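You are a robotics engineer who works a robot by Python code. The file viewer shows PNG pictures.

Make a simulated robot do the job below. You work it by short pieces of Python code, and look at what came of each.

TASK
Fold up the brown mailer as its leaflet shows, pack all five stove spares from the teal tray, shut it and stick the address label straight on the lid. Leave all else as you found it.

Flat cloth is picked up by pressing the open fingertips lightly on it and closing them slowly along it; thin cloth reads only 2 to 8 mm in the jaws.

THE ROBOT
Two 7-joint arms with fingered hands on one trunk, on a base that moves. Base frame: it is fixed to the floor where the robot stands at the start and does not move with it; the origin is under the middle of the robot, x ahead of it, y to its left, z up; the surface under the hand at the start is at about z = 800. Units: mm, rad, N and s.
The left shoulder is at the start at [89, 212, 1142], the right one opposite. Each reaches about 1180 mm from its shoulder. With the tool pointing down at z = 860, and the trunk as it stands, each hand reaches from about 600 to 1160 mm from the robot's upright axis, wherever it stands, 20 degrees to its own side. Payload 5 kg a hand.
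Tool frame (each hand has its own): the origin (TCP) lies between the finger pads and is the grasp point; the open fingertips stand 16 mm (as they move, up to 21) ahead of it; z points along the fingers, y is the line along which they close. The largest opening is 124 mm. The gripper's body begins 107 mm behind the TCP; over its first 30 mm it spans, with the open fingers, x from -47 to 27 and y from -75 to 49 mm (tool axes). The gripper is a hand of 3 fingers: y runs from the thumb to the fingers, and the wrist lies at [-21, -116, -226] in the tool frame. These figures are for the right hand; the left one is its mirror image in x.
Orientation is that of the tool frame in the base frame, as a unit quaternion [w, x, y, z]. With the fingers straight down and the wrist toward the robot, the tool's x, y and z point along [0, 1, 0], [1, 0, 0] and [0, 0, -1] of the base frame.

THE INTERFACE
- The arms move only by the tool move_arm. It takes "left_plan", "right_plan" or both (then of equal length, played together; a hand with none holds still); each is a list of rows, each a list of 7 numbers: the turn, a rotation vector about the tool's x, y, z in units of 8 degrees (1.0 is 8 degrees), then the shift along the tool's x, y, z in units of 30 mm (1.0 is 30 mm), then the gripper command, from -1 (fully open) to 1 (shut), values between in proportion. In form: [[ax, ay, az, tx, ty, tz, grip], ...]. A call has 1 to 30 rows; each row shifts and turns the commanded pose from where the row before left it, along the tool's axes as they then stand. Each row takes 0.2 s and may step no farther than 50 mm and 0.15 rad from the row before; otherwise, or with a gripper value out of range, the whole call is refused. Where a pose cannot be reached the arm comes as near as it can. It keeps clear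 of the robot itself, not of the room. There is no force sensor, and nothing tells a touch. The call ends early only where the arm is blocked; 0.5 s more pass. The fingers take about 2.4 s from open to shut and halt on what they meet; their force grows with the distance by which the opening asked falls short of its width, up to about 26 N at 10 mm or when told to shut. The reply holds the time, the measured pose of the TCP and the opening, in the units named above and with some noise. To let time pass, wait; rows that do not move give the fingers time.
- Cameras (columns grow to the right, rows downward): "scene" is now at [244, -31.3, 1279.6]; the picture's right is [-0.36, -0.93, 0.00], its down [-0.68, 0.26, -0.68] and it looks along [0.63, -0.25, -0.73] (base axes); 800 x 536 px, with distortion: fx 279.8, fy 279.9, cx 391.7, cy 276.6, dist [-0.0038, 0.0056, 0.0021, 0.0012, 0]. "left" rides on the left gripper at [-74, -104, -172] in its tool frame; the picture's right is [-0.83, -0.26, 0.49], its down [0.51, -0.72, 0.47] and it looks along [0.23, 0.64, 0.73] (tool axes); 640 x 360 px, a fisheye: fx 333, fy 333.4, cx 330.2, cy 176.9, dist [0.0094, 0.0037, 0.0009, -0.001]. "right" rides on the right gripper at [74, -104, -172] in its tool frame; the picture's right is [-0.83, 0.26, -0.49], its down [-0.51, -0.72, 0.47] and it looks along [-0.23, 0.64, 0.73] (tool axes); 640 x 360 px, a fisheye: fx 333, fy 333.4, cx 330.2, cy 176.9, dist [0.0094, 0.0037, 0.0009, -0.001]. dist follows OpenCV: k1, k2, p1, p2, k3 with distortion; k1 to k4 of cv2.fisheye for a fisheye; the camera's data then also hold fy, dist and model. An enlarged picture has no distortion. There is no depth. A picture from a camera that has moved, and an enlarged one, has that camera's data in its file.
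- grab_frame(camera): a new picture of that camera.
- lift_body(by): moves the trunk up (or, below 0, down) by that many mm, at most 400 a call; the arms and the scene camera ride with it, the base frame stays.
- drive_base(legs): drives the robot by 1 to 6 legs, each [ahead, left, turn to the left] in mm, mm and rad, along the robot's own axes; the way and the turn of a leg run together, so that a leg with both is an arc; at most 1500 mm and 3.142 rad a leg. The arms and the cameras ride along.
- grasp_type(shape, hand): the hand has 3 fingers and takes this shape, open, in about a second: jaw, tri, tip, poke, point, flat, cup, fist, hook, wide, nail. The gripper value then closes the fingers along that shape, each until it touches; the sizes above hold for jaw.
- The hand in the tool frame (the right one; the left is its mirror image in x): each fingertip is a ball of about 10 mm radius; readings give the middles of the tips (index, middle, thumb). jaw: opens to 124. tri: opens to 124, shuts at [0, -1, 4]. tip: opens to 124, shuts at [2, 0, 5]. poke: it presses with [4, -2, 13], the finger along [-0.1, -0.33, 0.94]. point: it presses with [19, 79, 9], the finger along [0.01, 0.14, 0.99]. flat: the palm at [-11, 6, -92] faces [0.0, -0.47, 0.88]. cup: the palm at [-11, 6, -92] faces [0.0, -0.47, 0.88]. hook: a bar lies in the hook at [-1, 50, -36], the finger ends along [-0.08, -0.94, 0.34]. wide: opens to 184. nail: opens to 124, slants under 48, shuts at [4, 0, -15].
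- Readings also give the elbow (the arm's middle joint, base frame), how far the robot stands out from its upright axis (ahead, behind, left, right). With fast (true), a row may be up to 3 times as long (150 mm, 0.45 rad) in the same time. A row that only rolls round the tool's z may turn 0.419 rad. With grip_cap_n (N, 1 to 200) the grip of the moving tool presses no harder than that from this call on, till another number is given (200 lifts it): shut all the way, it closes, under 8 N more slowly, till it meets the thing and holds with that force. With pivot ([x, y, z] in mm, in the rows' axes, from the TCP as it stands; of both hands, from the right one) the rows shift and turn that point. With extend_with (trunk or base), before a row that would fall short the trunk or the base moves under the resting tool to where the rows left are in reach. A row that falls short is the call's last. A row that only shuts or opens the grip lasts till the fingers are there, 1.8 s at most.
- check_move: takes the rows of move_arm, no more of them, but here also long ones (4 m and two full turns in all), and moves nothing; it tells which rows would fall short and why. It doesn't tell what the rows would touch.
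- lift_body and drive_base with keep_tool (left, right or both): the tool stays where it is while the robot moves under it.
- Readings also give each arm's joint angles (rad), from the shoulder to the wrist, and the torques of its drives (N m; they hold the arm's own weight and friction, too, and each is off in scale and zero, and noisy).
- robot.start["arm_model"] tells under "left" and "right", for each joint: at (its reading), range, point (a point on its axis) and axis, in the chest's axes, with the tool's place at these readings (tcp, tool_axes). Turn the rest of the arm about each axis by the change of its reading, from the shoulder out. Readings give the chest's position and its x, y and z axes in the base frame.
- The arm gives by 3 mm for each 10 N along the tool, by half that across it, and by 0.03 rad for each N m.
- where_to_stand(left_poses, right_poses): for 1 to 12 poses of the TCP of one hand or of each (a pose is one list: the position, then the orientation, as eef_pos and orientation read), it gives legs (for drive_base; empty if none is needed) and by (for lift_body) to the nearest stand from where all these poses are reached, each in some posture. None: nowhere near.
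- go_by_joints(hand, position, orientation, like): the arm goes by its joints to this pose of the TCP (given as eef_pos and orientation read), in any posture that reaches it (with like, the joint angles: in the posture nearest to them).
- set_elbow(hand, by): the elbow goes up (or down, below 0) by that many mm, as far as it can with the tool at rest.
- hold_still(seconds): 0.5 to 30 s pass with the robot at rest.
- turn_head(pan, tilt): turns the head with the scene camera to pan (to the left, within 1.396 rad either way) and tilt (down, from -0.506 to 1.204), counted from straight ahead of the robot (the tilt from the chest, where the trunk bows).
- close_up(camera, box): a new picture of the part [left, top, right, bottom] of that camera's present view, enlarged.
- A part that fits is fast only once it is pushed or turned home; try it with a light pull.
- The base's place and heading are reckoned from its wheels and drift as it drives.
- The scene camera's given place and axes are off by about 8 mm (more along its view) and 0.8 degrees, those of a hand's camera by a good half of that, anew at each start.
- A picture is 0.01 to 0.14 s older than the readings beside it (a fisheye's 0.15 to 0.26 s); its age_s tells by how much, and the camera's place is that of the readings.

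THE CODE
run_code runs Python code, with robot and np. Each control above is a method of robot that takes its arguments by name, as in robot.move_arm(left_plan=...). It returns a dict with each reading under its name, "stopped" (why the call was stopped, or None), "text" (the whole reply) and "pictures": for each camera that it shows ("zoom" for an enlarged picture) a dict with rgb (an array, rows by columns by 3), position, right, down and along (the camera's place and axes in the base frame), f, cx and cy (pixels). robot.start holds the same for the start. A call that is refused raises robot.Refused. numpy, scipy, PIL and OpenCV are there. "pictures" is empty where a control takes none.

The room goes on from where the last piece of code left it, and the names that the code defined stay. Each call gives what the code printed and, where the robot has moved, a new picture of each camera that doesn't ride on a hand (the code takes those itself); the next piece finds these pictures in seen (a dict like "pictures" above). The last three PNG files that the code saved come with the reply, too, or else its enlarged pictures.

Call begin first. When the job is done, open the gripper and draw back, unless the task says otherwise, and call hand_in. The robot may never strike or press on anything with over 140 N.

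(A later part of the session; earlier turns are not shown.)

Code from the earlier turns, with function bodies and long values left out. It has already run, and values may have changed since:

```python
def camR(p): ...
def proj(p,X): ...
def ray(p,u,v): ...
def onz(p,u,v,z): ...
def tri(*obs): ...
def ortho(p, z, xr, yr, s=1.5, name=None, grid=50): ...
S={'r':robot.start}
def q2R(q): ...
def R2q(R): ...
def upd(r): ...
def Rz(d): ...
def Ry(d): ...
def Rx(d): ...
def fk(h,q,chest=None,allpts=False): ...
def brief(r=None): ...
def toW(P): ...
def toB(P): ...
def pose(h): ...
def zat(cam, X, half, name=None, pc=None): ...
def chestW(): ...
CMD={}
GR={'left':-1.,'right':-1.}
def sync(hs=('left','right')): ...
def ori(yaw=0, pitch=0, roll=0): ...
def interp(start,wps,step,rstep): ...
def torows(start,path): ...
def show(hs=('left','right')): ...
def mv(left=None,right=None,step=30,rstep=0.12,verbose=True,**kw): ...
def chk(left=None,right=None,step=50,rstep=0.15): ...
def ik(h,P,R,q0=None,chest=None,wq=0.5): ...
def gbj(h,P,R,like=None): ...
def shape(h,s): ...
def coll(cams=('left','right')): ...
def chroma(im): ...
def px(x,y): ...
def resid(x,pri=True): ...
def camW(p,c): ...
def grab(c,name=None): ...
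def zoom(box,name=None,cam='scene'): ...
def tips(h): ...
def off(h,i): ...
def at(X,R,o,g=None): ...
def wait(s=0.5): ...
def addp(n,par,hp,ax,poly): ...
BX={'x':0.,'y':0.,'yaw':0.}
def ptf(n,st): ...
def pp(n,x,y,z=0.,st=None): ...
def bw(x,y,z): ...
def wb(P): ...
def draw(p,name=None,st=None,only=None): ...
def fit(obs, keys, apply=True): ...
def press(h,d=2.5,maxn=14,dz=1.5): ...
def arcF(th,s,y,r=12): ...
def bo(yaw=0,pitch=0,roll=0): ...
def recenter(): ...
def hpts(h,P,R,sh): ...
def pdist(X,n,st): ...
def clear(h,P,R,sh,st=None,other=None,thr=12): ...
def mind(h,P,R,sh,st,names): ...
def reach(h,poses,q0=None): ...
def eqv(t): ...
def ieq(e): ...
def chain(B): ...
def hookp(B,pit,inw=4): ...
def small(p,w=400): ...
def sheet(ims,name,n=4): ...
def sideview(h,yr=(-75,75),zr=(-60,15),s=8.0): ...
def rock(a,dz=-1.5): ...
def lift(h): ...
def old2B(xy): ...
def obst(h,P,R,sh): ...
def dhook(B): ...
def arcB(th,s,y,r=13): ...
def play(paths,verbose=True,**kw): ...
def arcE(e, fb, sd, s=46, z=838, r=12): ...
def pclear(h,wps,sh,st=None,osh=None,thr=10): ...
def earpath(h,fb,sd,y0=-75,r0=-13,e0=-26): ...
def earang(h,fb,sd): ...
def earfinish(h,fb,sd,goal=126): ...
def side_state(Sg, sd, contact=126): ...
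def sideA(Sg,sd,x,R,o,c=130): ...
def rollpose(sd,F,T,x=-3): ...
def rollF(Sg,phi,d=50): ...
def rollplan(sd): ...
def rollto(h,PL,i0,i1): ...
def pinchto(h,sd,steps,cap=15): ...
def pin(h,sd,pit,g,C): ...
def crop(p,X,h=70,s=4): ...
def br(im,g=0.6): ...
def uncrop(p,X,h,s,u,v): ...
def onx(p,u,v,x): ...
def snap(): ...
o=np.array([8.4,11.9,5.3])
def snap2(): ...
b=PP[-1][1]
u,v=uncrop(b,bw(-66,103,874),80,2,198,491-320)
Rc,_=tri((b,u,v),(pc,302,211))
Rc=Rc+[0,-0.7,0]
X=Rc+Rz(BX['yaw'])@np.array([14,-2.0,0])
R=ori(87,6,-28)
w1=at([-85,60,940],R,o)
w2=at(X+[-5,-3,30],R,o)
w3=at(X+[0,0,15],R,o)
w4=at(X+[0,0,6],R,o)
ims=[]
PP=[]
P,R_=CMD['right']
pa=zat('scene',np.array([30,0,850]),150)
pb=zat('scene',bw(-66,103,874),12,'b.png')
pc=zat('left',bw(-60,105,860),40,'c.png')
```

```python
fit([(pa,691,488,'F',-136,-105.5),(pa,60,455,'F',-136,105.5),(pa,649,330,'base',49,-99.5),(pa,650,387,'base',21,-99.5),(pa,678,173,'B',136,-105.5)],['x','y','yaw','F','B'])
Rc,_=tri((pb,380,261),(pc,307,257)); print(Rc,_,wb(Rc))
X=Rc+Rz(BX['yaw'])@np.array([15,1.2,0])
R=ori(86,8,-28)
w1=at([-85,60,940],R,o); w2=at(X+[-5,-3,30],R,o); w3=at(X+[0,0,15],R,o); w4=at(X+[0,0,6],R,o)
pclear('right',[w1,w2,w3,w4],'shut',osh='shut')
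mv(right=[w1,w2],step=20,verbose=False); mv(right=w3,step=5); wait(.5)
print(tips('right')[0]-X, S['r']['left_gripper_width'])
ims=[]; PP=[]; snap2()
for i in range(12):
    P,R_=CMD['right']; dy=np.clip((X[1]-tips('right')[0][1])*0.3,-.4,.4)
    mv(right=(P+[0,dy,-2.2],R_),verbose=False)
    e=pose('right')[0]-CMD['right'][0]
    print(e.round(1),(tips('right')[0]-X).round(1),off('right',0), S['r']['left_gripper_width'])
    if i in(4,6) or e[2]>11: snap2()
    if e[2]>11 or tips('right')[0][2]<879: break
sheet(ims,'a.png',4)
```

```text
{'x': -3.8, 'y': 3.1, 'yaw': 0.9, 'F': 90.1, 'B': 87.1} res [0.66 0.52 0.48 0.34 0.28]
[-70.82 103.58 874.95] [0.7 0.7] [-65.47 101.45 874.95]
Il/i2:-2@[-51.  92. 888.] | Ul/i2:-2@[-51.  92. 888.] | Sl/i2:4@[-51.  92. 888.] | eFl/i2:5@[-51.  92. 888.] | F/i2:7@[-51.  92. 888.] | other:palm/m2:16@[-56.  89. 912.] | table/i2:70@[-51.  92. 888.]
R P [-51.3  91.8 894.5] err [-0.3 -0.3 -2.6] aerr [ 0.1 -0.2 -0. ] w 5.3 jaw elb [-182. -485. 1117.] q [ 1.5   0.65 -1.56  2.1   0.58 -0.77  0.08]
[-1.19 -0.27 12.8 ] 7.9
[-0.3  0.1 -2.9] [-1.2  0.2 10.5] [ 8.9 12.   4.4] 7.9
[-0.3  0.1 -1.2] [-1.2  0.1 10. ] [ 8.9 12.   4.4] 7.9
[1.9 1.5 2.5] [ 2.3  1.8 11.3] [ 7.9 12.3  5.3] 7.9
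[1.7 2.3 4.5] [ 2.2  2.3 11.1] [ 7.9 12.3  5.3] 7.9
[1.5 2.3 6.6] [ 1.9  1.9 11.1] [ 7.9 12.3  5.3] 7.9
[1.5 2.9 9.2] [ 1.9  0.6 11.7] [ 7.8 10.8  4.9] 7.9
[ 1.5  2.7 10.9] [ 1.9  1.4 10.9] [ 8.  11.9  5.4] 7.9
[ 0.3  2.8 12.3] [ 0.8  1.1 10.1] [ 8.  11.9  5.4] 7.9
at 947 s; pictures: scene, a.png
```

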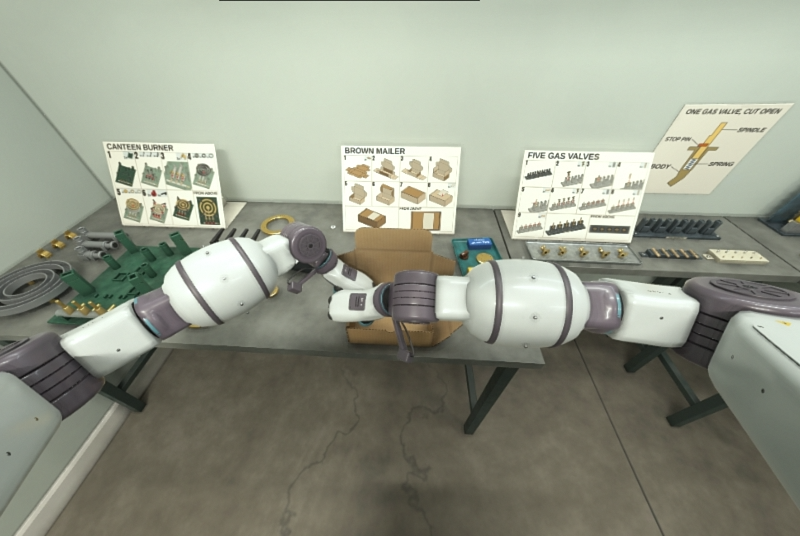

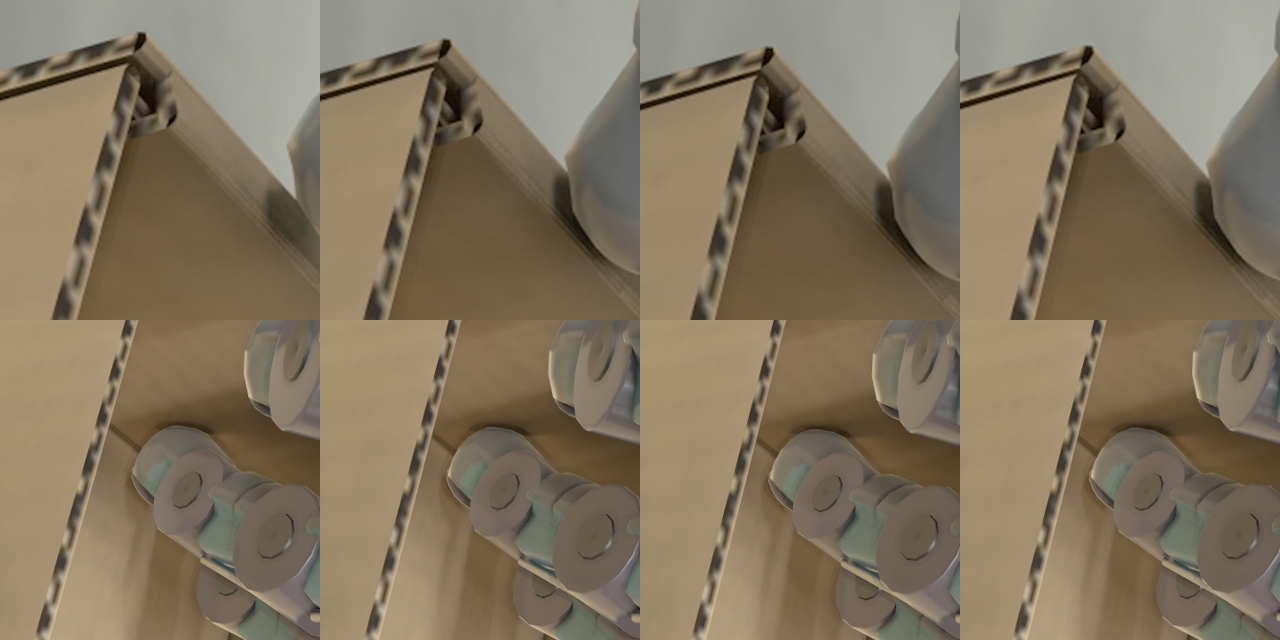

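```python
ims=[]
def snap2():
    a=zat('right',Rc,15); b=zat('right',bw(0,100,805),15); PP.append((a,b))
    ims.append(np.vstack([br(crop(a,Rc,160,1)),br(crop(b,bw(2,100,804),80,2))]))
for wc,cap in ((0,4),(7,4),(10.5,4),(14,4)):
    mv(left=(None,None,1-wc/62),verbose=False,grip_cap_n=cap); wait(.8)
    e=pose('right')[0]-CMD['right'][0]
    print(wc,e.round(1),(tips('right')[0]-X).round(1),(off('left',0)[1]+off('left',1)[1])/2-off('left',2)[1], S['r']['left_gripper_width'])
    snap2()
sheet(ims,'a.png',4)
```

```text
0 [ 0.7  2.5 12.5] [ 0.5  0.3 10.3] 26.7 7.3
7 [ 0.4  2.6 12.4] [-0.1  0.8  9.8] 28.9 6.4
10.5 [ 0.4  2.6 12. ] [ 0.9  1.2 10.3] 30.049999999999997 11.7
14 [ 0.2  2.7 12.3] [-0.7  1.3 10. ] 30.25 13.0
at 954 s; pictures: scene, a.png
```

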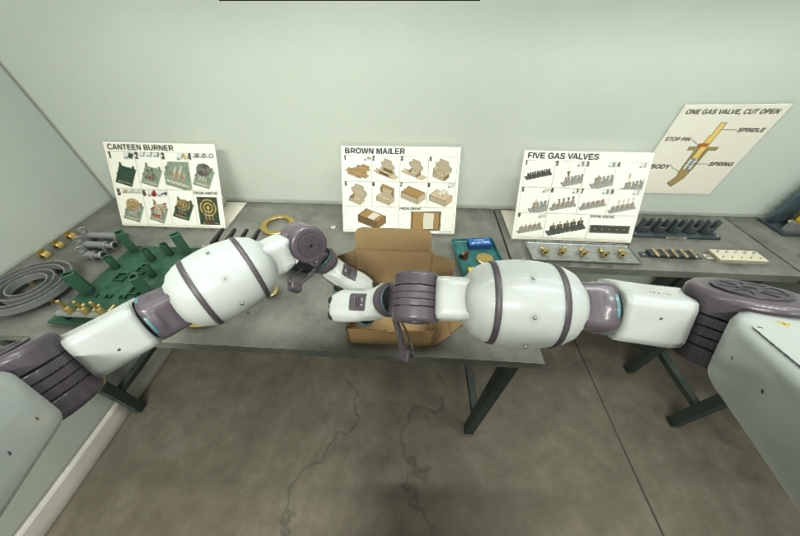

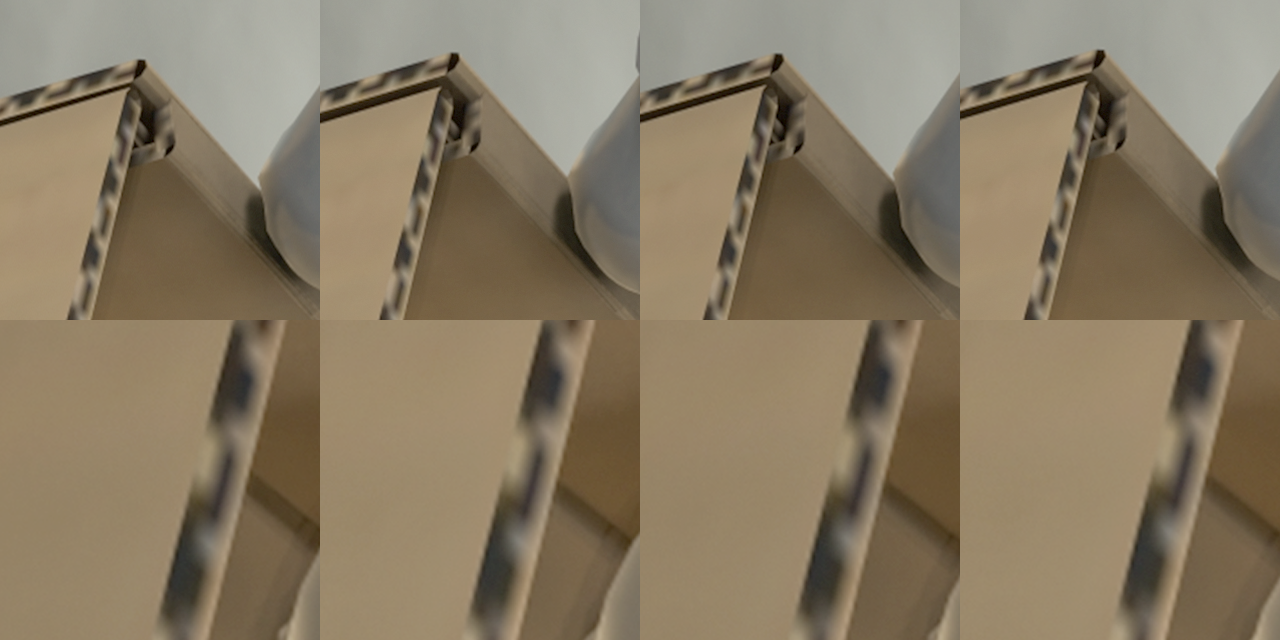

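```python
ims=[]
P,R_=CMD['right']; mv(right=(P+[0,-1.5,-1.5],R_),step=1,verbose=False); wait(.6)
print((pose('right')[0]-CMD['right'][0]).round(1),(tips('right')[0]-X).round(1)); snap2()
mv(left=(None,None,1-30/62),verbose=False,grip_cap_n=200); wait(.8); snap2()
P,R_=CMD['right']; mv(right=(P+[0,3,12],R_),step=1.5,verbose=False); snap2()
mv(right=(P+[0,3,30],R_),step=3,verbose=False); wait(.6); snap2()
sheet(ims,'a.png',4)
mv(right=[at([-75,60,930],R,o),(np.array([-25,-120,975.]),ori(78,8,5),None)],step=20,verbose=False); wait(.5)
ims=[]; snap(); sheet(ims,'b.png',1)
```

```text
STOPPED None []
R P [-51.1  90.3 892. ] err [-0.1  1.5 14. ] aerr [ 1.4 -0.4  0.2] w 4.2 jaw elb [-184. -494. 1117.] q [ 1.49  0.66 -1.56  2.1   0.56 -0.74  0.1 ]
Traceback (most recent call last):
  File "code153", line 3, in <module>
    P,R_=CMD['right']; mv(right=(P+[0,-1.5,-1.5],R_),step=1,verbose=False); wait(.6)
                       ~~^^^^^^^^^^^^^^^^^^^^^^^^^^^^^^^^^^^^^^^^^^^^^^^^^
  File "code9", line 77, in mv
    return play(paths,verbose,**kw)
  File "code61", line 14, in play
    print('STOPPED',r['stopped'],extra); show(list(paths)); sync(bad or list(paths)); raise RuntimeError('move ended short')
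                                                                                      ^^^^^^^^^^^^^^^^^^^^^^^^^^^^^^^^^^^^^^
RuntimeError: move ended short
at 955 s; pictures: scene
```

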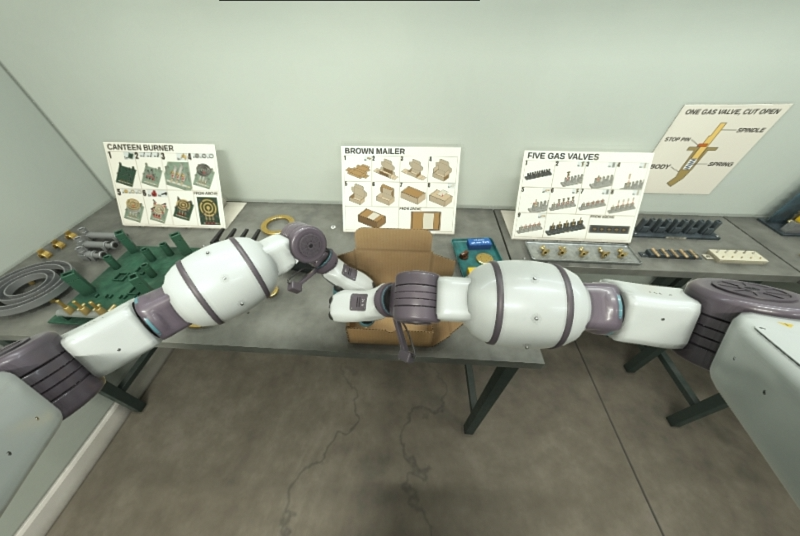

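```python
CMD['right']=(P+[0,-1.5,-1.5],R_); print(CMD['right'][0],GR)
ims=[]; snap2()
P,R_=CMD['right']; mv(right=(P+[0,0.5,3],R_),step=1.5,verbose=False)
mv(left=(None,None,1-30/62),verbose=False,grip_cap_n=200); wait(.8); snap2()
P,R_=CMD['right']; mv(right=(P+[0,2,10],R_),step=1.5,verbose=False); snap2()
mv(right=(P+[0,2,30],R_),step=3,verbose=True); wait(.6); snap2()
sheet(ims,'a.png',4)
mv(right=[at([-75,60,930],R,o),(np.array([-25,-120,975.]),ori(78,8,5),None)],step=20,verbose=True); wait(.5)
ims=[]; snap(); sheet(ims,'b.png',1)
```

```text
[-50.99  88.81 877.96] {'left': 0.7741935483870968, 'right': 0.92}
R P [-49.1  90.6 911.3] err [ 1.9 -0.7  0.3] aerr [0.1 0.  0. ] w 5.4 jaw elb [-179. -490. 1131.] q [ 1.53  0.66 -1.55  2.12  0.61 -0.79  0.09]
R P [ -24.9 -118.6  974.1] err [ 0.1  1.4 -0.9] aerr [0.2 0.1 0.2] w 5.4 jaw elb [-268. -628. 1231.] q [ 1.72  1.05 -1.53  1.99  1.82 -0.76 -0.49]
at 970 s; pictures: scene, a.png, b.png
```

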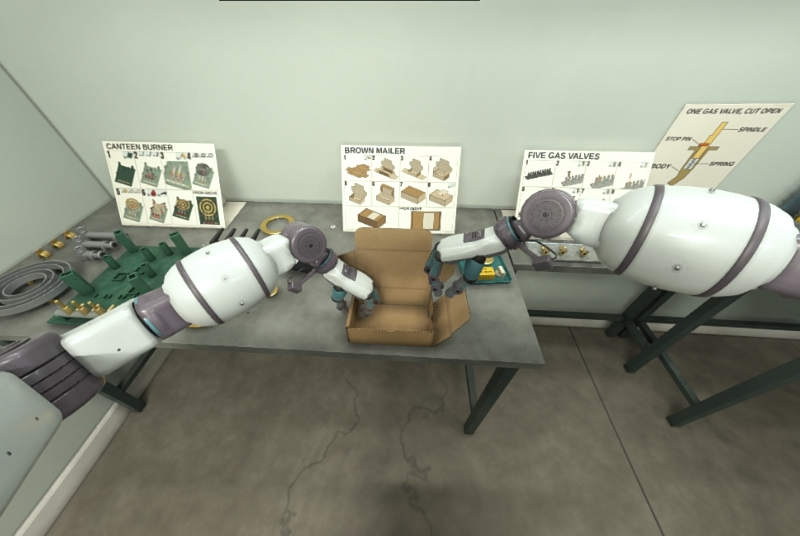

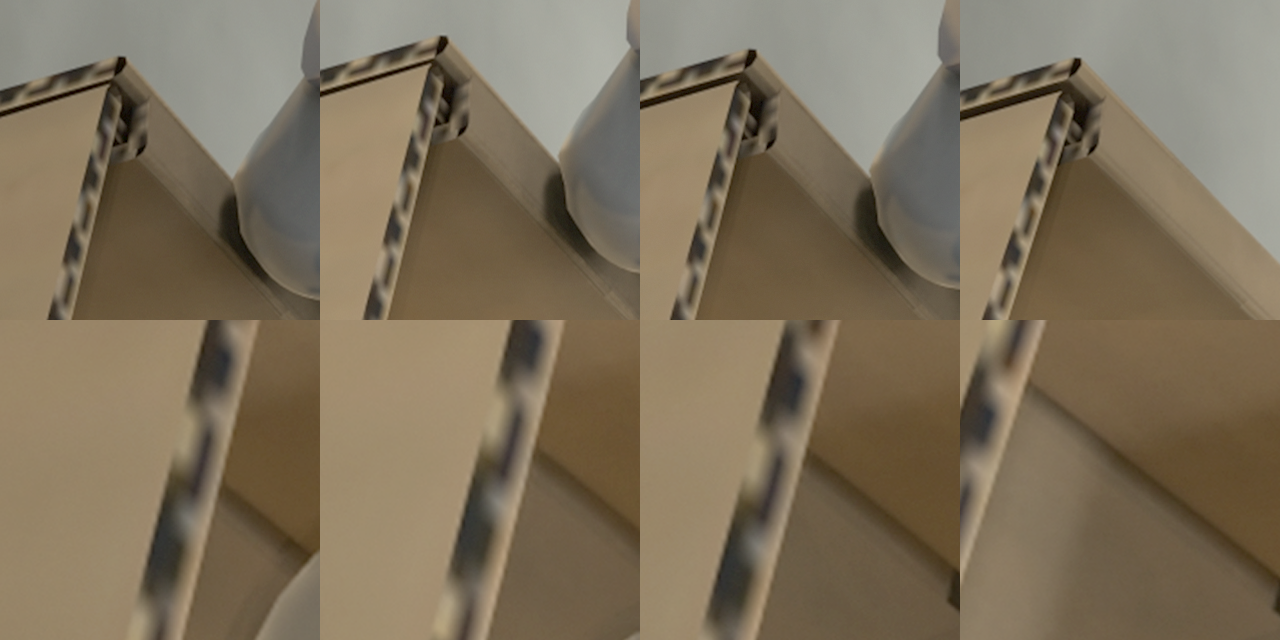

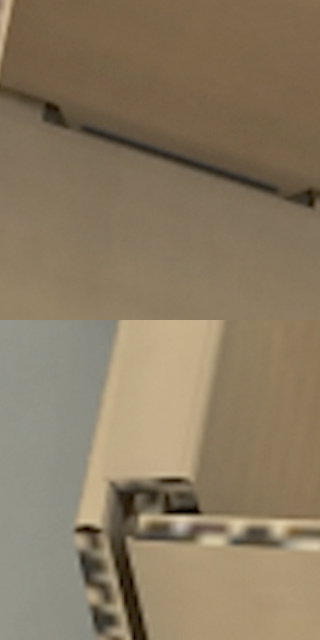

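```python
for i in range(3):
    wait(12); snap()
sheet(ims,'b.png',4)
pa=zat('right',bw(0,100,830),80,'a.png')
```

```text
at 1006 s; pictures: scene, b.png, a.png
```

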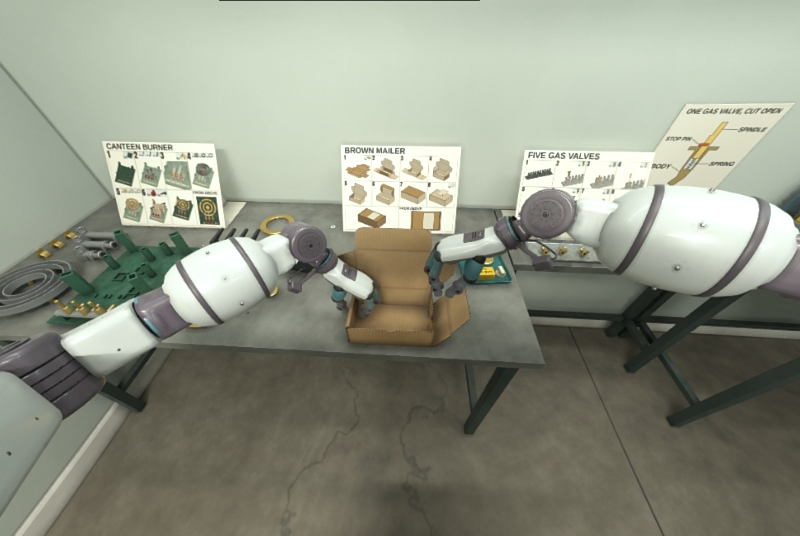

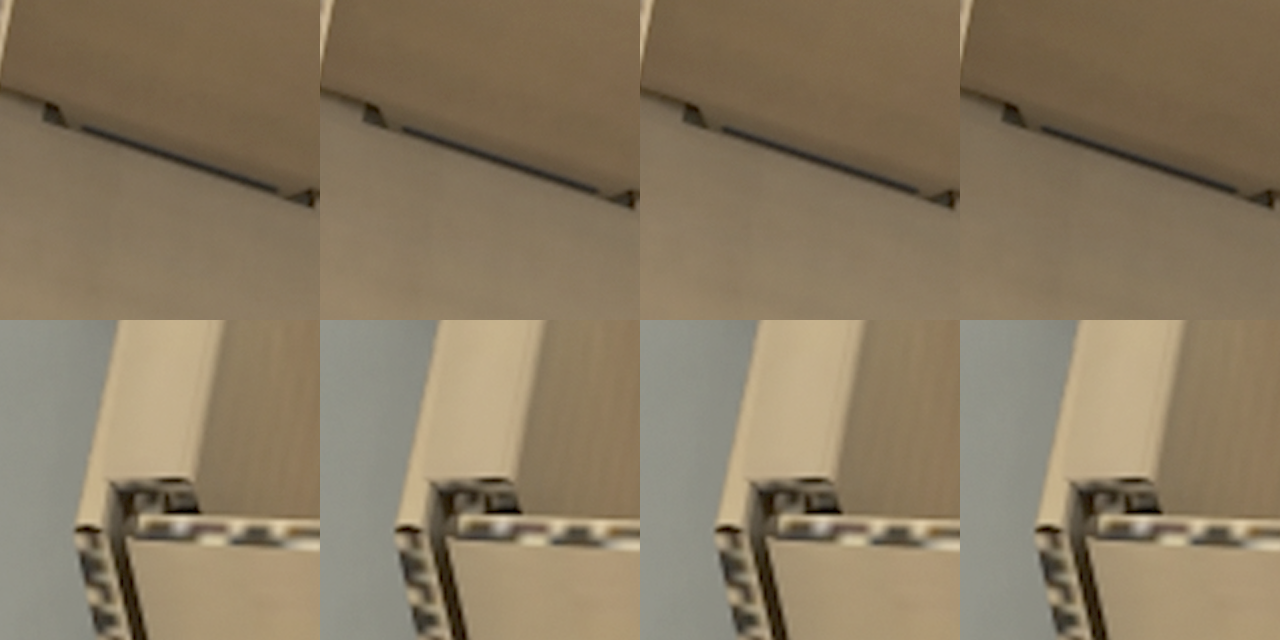

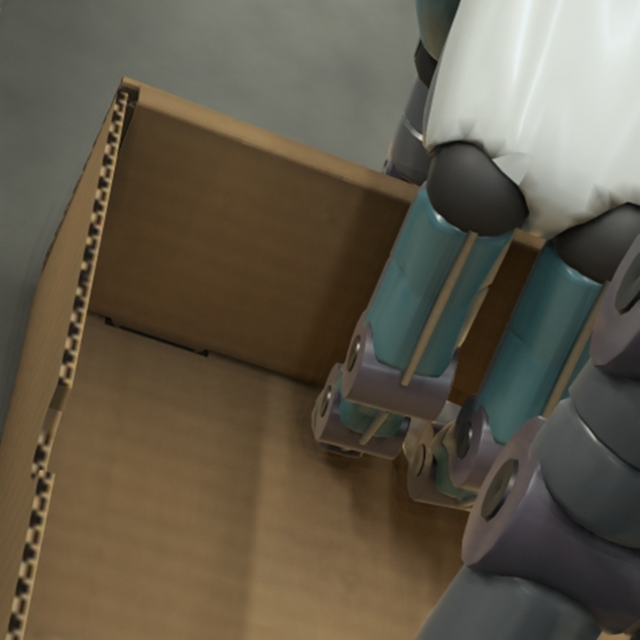

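```python
BX.update(Ul=88,Il=92,Sl=90)
P,R_=CMD['left']
mv(left=(P+[-8,-3,0],ori(-89,-6,0),1-40/62),step=3,verbose=False); press('left',3.5)
mv(right=(np.array([-40,-260,1020.]),ori(80,25,0),0.0),step=25); wait(.5)
pa=zat('scene',np.array([30,-50,860]),190); draw(pa,'a.png')
pb=grab('scene','b.png')
```

```text
press left cmd [  7.  104.5 818. ] e 4.0 tips [[-2.7, 74.8, 814.3], [22.3, 74.3, 814.1], [4.7, 134.4, 821.3]]
R P [ -40.2 -259.5 1020.6] err [-0.2  0.5  0.6] aerr [ 0.1 -0.1 -0.2] w 60.2 jaw elb [-414. -709. 1246.] q [ 1.47  1.38 -1.3   1.99  2.41 -0.74 -1.24]
at 1014 s; pictures: scene, a.png, b.png
```

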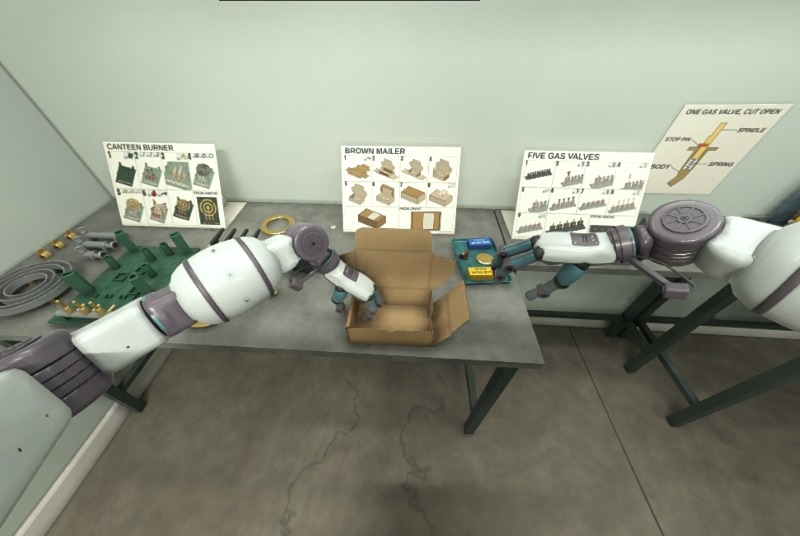

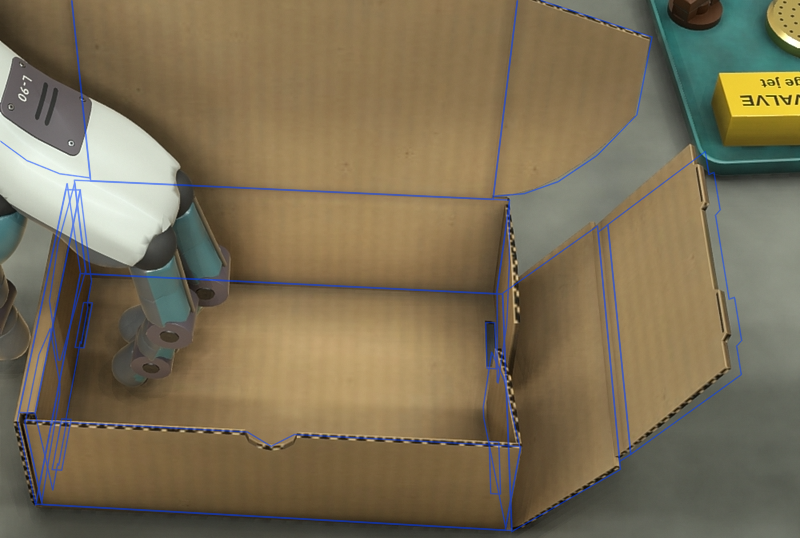

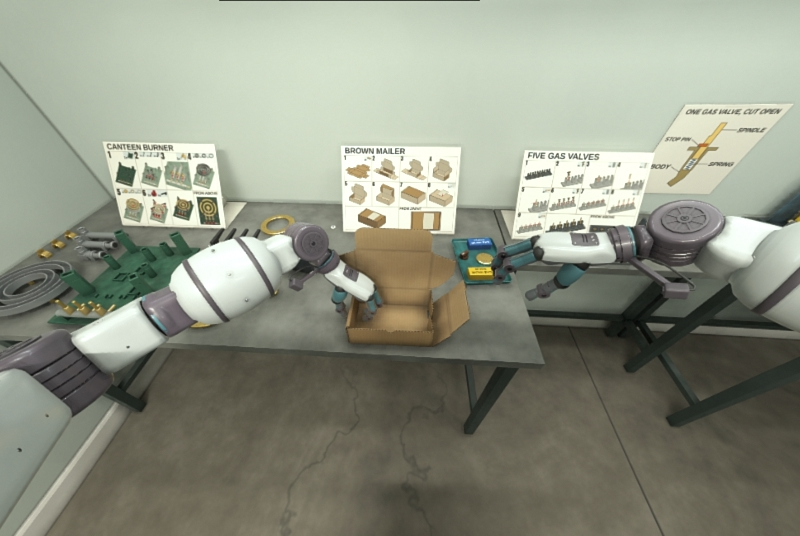

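```python
BX['Ir']=4
fit([(pa,618,467,'Sr',-68,-177.5),(pa,728,373,'Ir',-61,-251.5),(pa,692,146,'Ir',61,-251.5)],['Sr','Ur'])
def rollpose2(sd,F,T,x=10,roll=3):
    d=np.array([T[0]-F[0],F[1]-T[1]]); dist=np.hypot(*d); pit=np.degrees(np.arctan2(d[1],d[0]))
    g=float(np.clip(1-(dist-20)/62,-1,1)); R=ori(-90*sd+BX['yaw'],pit,sd*roll)
    M=bw(x,sd*(F[0]+T[0])/2,802+(F[1]+T[1])/2)
    return at(M,R,[0,0,4],g)
PL=[]
for Sg,phi,d,T in((47,50,54,None),(58,70,52,None),(68,92,47,None),(78,110,42,None),(88,126,37,None),(90,150,33,(126,42)),(90,165,32,(120.5,42)),(90,180,34,(120,42)),(90,200,37,(120,42)),(90,220,41,(120,39)),(90,240,46,(120,33)),(90,252,50,(120,27))):
    F,U=rollF(Sg,phi,d)
    if T is None: T=F+90*np.array([np.cos(np.radians(50)),-np.sin(np.radians(50))])
    PL.append((phi,rollpose2(-1,F,T),{'Sr':max(Sg,55),'Ur':U,'Ir':U}))
for phi,a,st in PL:
    print(phi,a[0].round(),round(a[2],2),clear('right',a[0],a[1],a[2],dict(BX,**st),(CMD['left'][0],CMD['left'][1],GR['left']),8),obst('right',a[0],a[1],a[2]))
pre=(PL[0][1][0]+[0,-35,25],PL[0][1][1],PL[0][1][2])
pre0=(np.array([-10,-320,980.]),ori(88,40,0),pre[2])
pclear('right',[pre0,pre,PL[0][1]],pre[2])
chk(right=[pre0,pre]+[p[1] for p in PL])
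```

```text
{'Sr': 55.0, 'Ur': 3.7} res [0.46 1.76 0.71]
50 [  10. -233.  859.] -0.13 table/t2:13 other:m0/m2:226 
70 [   9. -206.  880.] -0.13 Ir/i2:3 Ir/m2:3 Ir/m1:5 Ir/i1:7 table/t2:33 other:m0/m2:201 
92 [   9. -175.  888.] -0.13 Ir/i2:2 Ir/m2:2 table/t2:42 other:m0/m2:170 
110 [   8. -148.  888.] -0.13 Ir/i2:1 Ir/m2:2 table/t2:42 other:m0/m2:144 
126 [   8. -126.  883.] -0.13 Ir/i2:0 Ir/m2:1 table/t2:36 other:m0/m2:121 
150 [   8. -104.  876.] 0.13 Ir/i2:-1 Ir/m2:0 Sr/t2:6 table/t2:35 other:m0/m2:106 
165 [  8. -98. 873.] 0.22 Ir/i2:-2 Ir/m2:-1 Sr/t2:1 eBr/t2:6 Ir/i1:7 table/t2:35 other:m0/m2:100 
180 [  7. -94. 869.] 0.24 Ir/i2:-2 Ir/m2:-1 Sr/t2:0 eBr/t2:5 Ir/i1:6 table/t2:35 other:m0/m2:93 
200 [  7. -91. 862.] 0.3 Ir/i2:-2 Ir/m2:-1 Sr/t2:-1 eBr/t2:4 Ir/i1:6 table/t2:35 other:m0/m1:86 
220 [  7. -89. 853.] 0.37 Ir/i2:-2 Ir/m2:-2 Sr/t2:-1 eBr/t2:4 Ir/i1:5 table/t2:32 other:m0/m0:74 
240 [  7. -91. 841.] 0.49 Ir/m2:-3 Ir/i2:-2 Sr/t2:-1 Ir/i1:4 eBr/t2:4 Sr/t1:6 table/t2:25 other:m0/m0:65 
252 [  7. -94. 833.] 0.59 Ir/i2:-3 Ir/m2:-3 Sr/t2:-2 Ir/i1:3 eBr/t2:3 Sr/t1:5 table/i2:17 other:m0/m0:63 
table/t2:13@[  10. -233.  859.]
every row is in reach
right fingertips at the last pose, as now bent (base frame): [[574.0, -410.0, 826.0], [597.0, -407.0, 827.0], [589.0, -491.0, 829.0]]
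at 1014 s; pictures: scene
```

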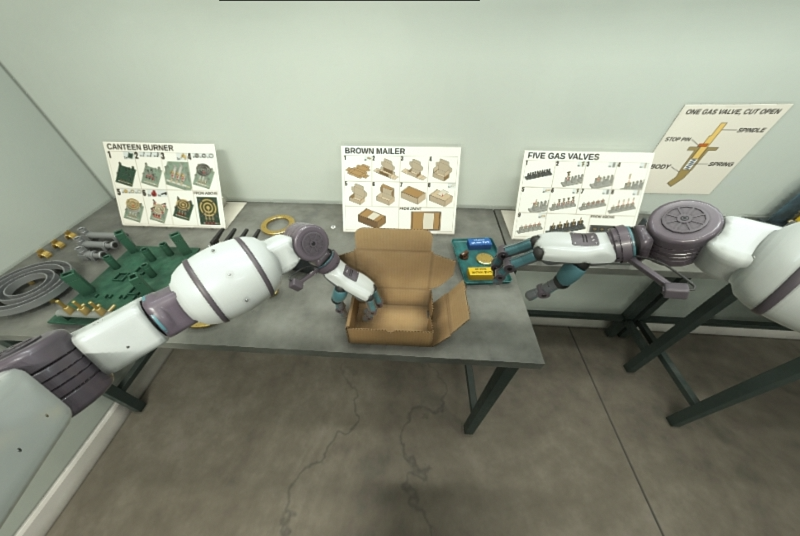

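```python
mv(right=[pre0,pre],step=20,verbose=False,grip_cap_n=200); mv(right=PL[0][1],step=8)
rollto('right',PL,1,4)
pa=zat('scene',np.array([20,-70,860]),150); draw(pa,'a.png')
pb=zat('left',bw(0,-100,860),100,'b.png')
```

```text
R P [   9.9 -231.1  859.7] err [0.3 1.7 0.2] aerr [-0.3 -0.2 -0.1] w 67.9 jaw elb [-379. -604. 1016.] q [ 0.79  0.89 -0.63  1.44  2.54 -1.22 -1.79]
70 F [  11.3 -171.7  109. ] T [  12.  -232.2   41.3] err [0.4 1.2 0.1] w 67.9
92 F [  11.5 -141.7  116.6] T [  12.2 -202.1   48.9] err [ 1.  0. -1.] w 67.9
110 F [   8.8 -115.1  116.9] T [   9.7 -175.8   49.8] err [-1.1 -0.3  0.2] w 70.2
126 F [ 10.  -94.2 112.4] T [  11.5 -153.6   45.1] err [ 1.  -0.7  1. ] w 68.9
at 1023 s; pictures: scene, a.png, b.png
```

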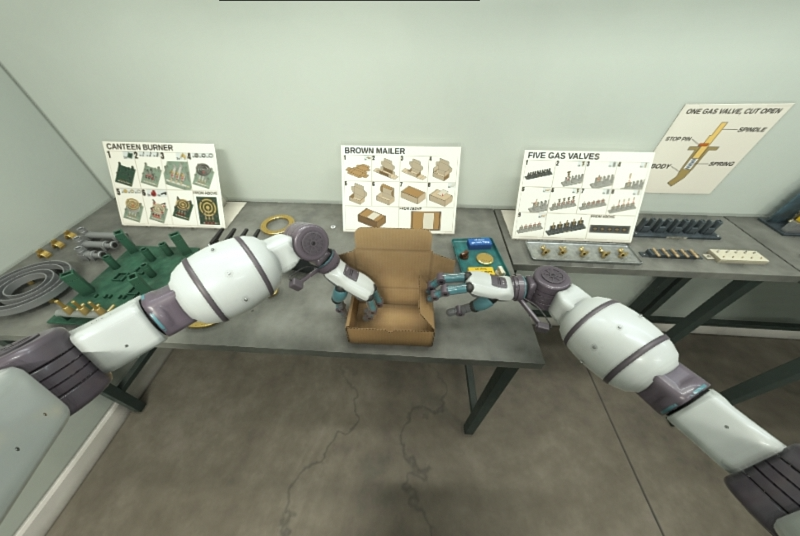

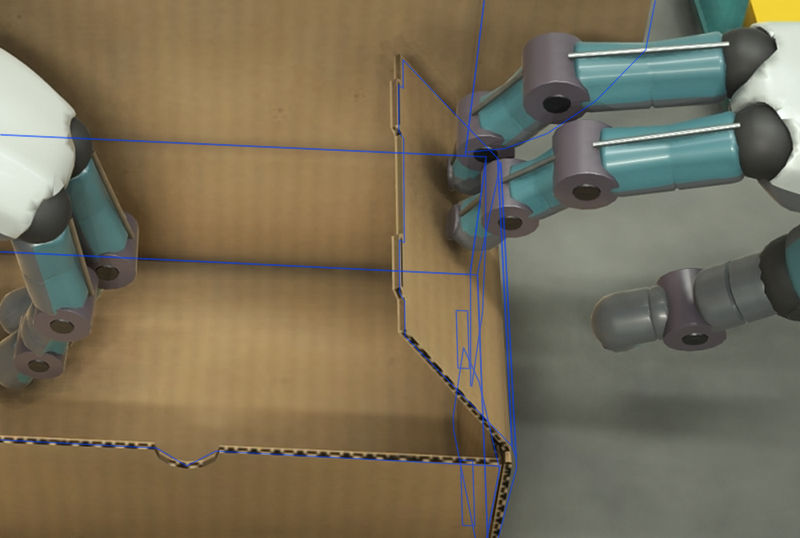

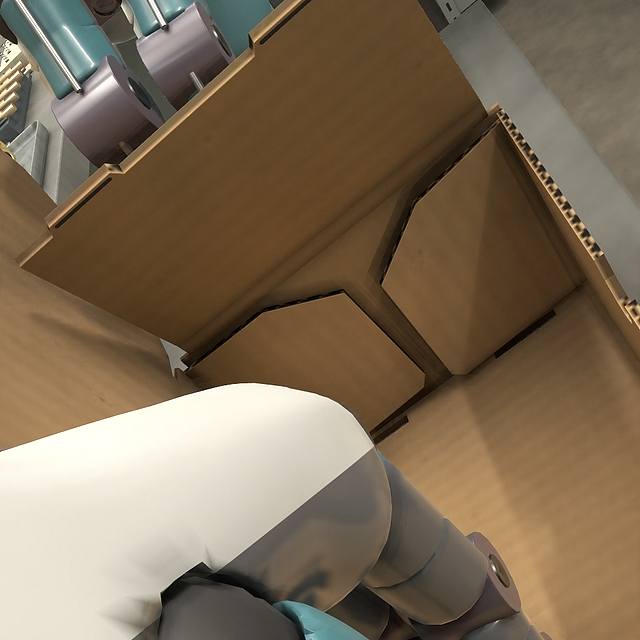

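```python
ims=[]
for i in range(5,11):
    rollto('right',PL,i,i)
    if i in (7,9,10):
        p=zat('scene',bw(-66,-103,868),12); ims.append(br(crop(p,bw(-66,-100,868),130,2)))
sheet(ims,'a.png',3)
pb=zat('left',bw(0,-100,840),100,'b.png')
```

```text
150 F [  8.8 -79.  100.8] T [   9.5 -123.3   42.4] err [-0.1  0.4  0.1] w 53.2
165 F [  8.8 -73.3  93.5] T [   8.7 -117.7   41.2] err [ 0.1 -0.1 -0.2] w 46.7
180 F [ 11.9 -64.9  85.6] T [  10.9 -116.8   42.6] err [2.  1.3 0.3] w 47.8
200 F [  9.4 -64.1  71.1] T [   7.7 -115.8   44.8] err [-0.3 -0.7  0.7] w 42.4
220 F [ 10.3 -61.3  54.7] T [   8.4 -116.6   40.2] err [0.4 0.  1.1] w 35.5
240 F [ 10.1 -68.1  38.1] T [   8.2 -115.7   35.5] err [-0.7 -0.3  1.1] w 30.5
at 1031 s; pictures: scene, a.png, b.png
```

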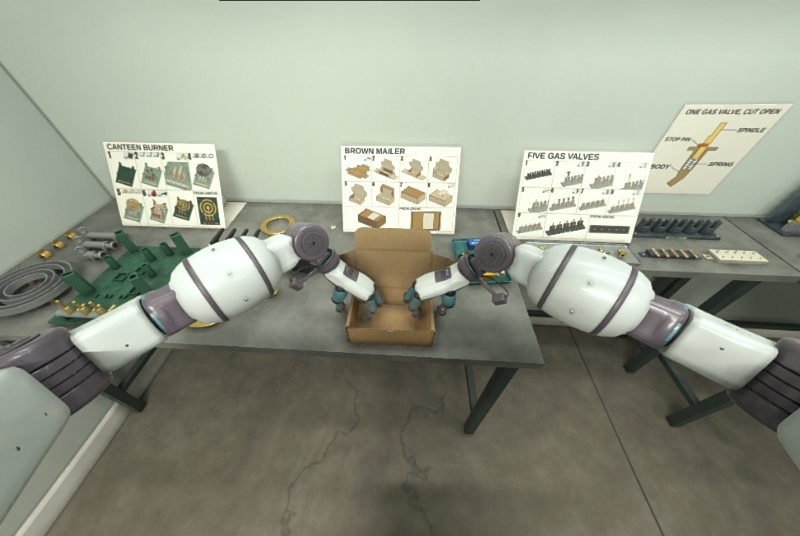

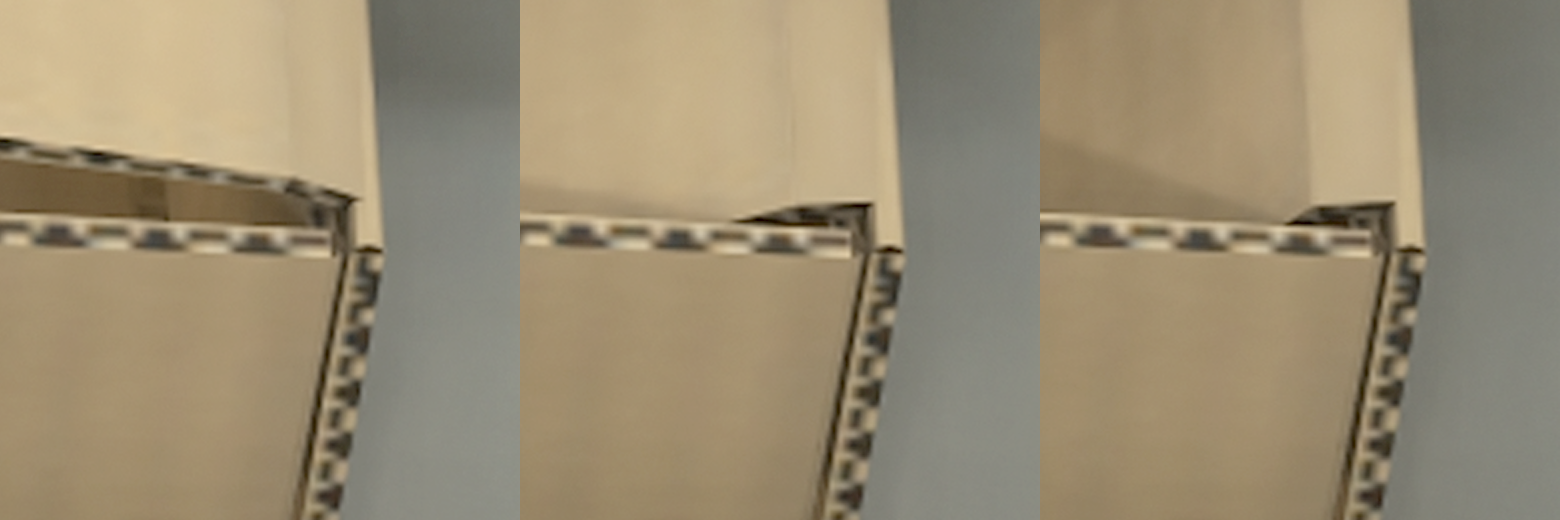

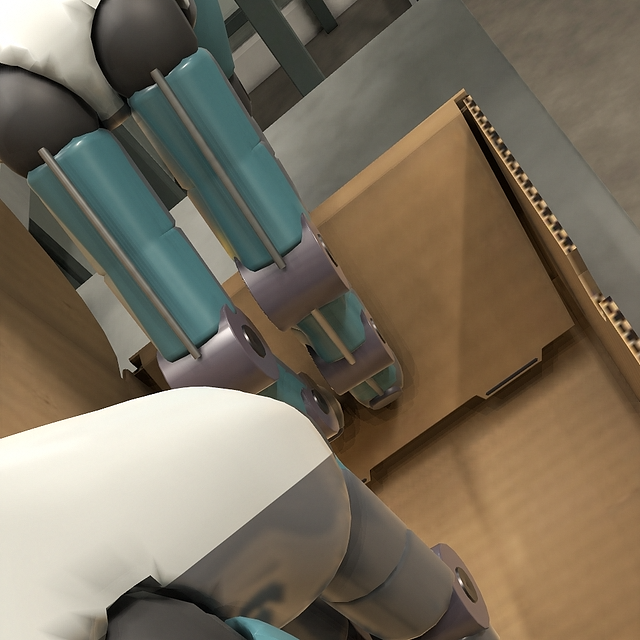

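```python
ims=[]
def snapR():
    a=zat('left',bw(-35,-95,803),15); p=zat('scene',bw(-66,-103,868),12)
    ims.append(np.vstack([br(crop(a,bw(-35,-95,804),160,1)),br(crop(p,bw(-66,-100,868),80,2))]))
for phi,d,T in((252,50,(120,27)),(259,52,(120,24)),(265,53,(120,21)),(270,54,(120,19))):
    F,U=rollF(90,phi,d); a=rollpose2(-1,F,T)
    mv(right=a,step=2,rstep=0.04,verbose=False,grip_cap_n=25); wait(.5)
    t=np.array([wb(x) for x in tips('right')])-[0,0,802]
    print(phi,'F',((t[0]+t[1])/2).round(1),'want',F.round(1),'T',t[2].round(1),'err',(pose('right')[0]-CMD['right'][0]).round(1),'w',S['r']['right_gripper_width'],'asked',round(62*(1-a[2]),1))
    snapR()
sheet(ims,'a.png',4)
```

```text
252 F [ 12.5 -76.5  25.3] want [74.7 26.3] T [   8.2 -119.    27.5] err [-1.   0.4 -0.7] w 25.4 asked 25.3
259 F [ 13.9 -77.7  23.9] want [79.8 20.9] T [   9.2 -120.2   27.7] err [0.2 2.  3.7] w 21.6 asked 20.3
265 F [ 13.6 -79.7  24.4] want [84.9 17.6] T [   9.5 -119.3   27.4] err [-0.3  3.3  6.1] w 22.7 asked 15.2
270 F [ 13.8 -86.5  22.2] want [89.5 15. ] T [   9.7 -117.6   25.2] err [-0.6  2.9  5.3] w 20.0 asked 10.8
at 1038 s; pictures: scene, a.png
```

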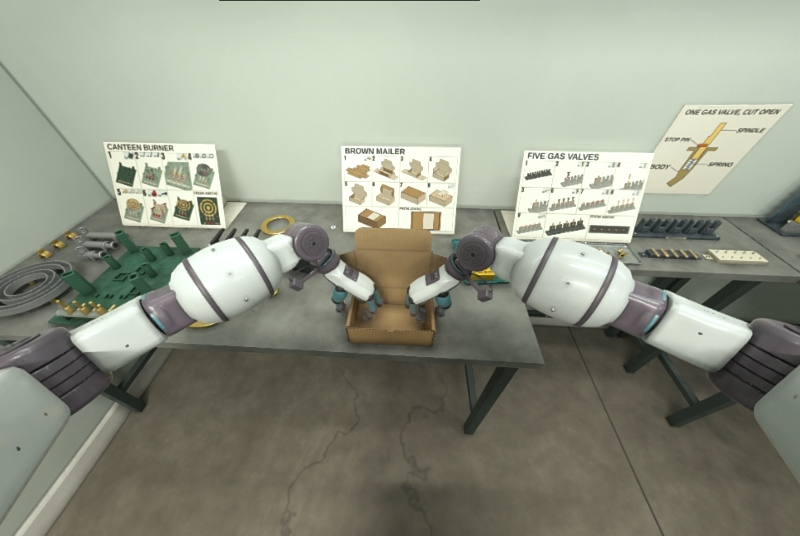

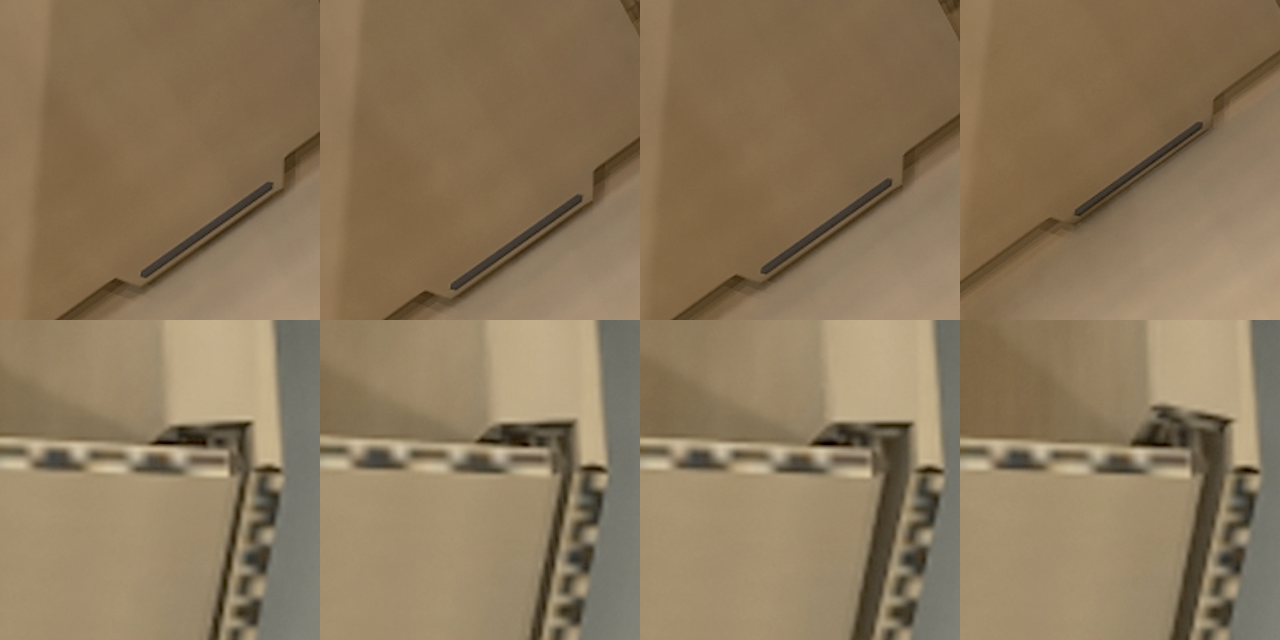

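```python
ims=[]
for wc in (7.5,4):
    mv(right=(None,None,1-wc/62),verbose=False,grip_cap_n=25); wait(.8)
    t=np.array([wb(x) for x in tips('right')])-[0,0,802]
    print(wc,'F',((t[0]+t[1])/2).round(1),'T',t[2].round(1),'err',(pose('right')[0]-CMD['right'][0]).round(1),'w',S['r']['right_gripper_width'])
    snapR()
    if abs(t[0][1]+t[1][1]-2*t[2][1])/2<28.5: break
sheet(ims,'a.png',2)
```

```text
7.5 F [ 13.7 -91.   22.4] T [   8.8 -117.7   28.6] err [-0.5  0.2  5.4] w 18.7
at 1040 s; pictures: scene, a.png
```

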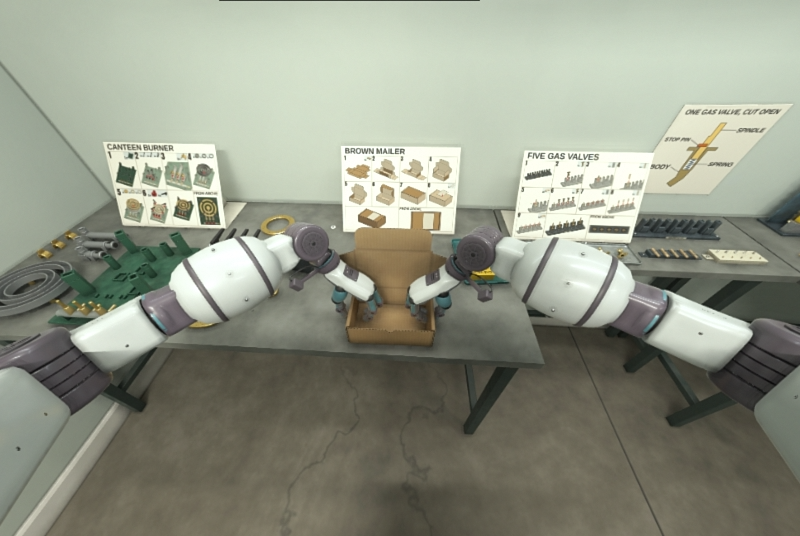

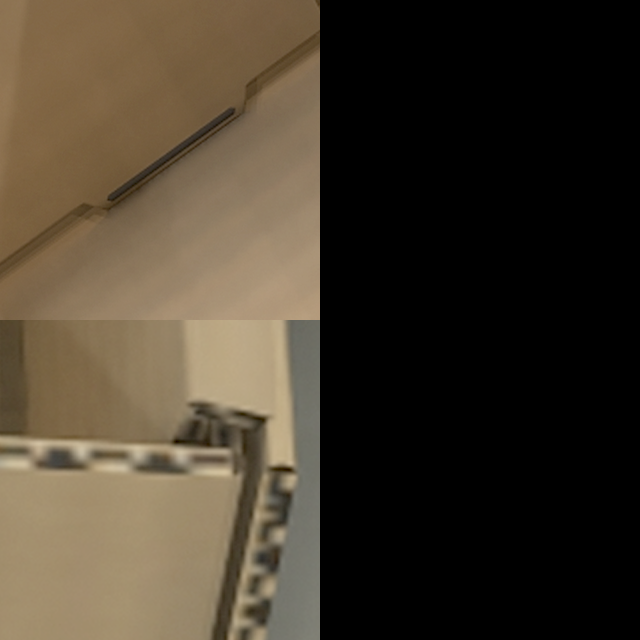

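```python
pa=zat('scene',bw(-20,-90,850),70); draw(pa,'a.png')
pb=zat('left',bw(0,-100,830),70); draw(pb,'b.png',only=['base','slotra','slotrb','F'])
pc=zat('right',bw(-50,-105,850),50,'c.png')
print(tips('left').round(1))
```

```text
[[ -2.2  75.1 815.2]
 [ 23.3  75.3 815.2]
 [  5.7 135.4 822.4]]
at 1040 s; pictures: a.png, b.png, c.png
```

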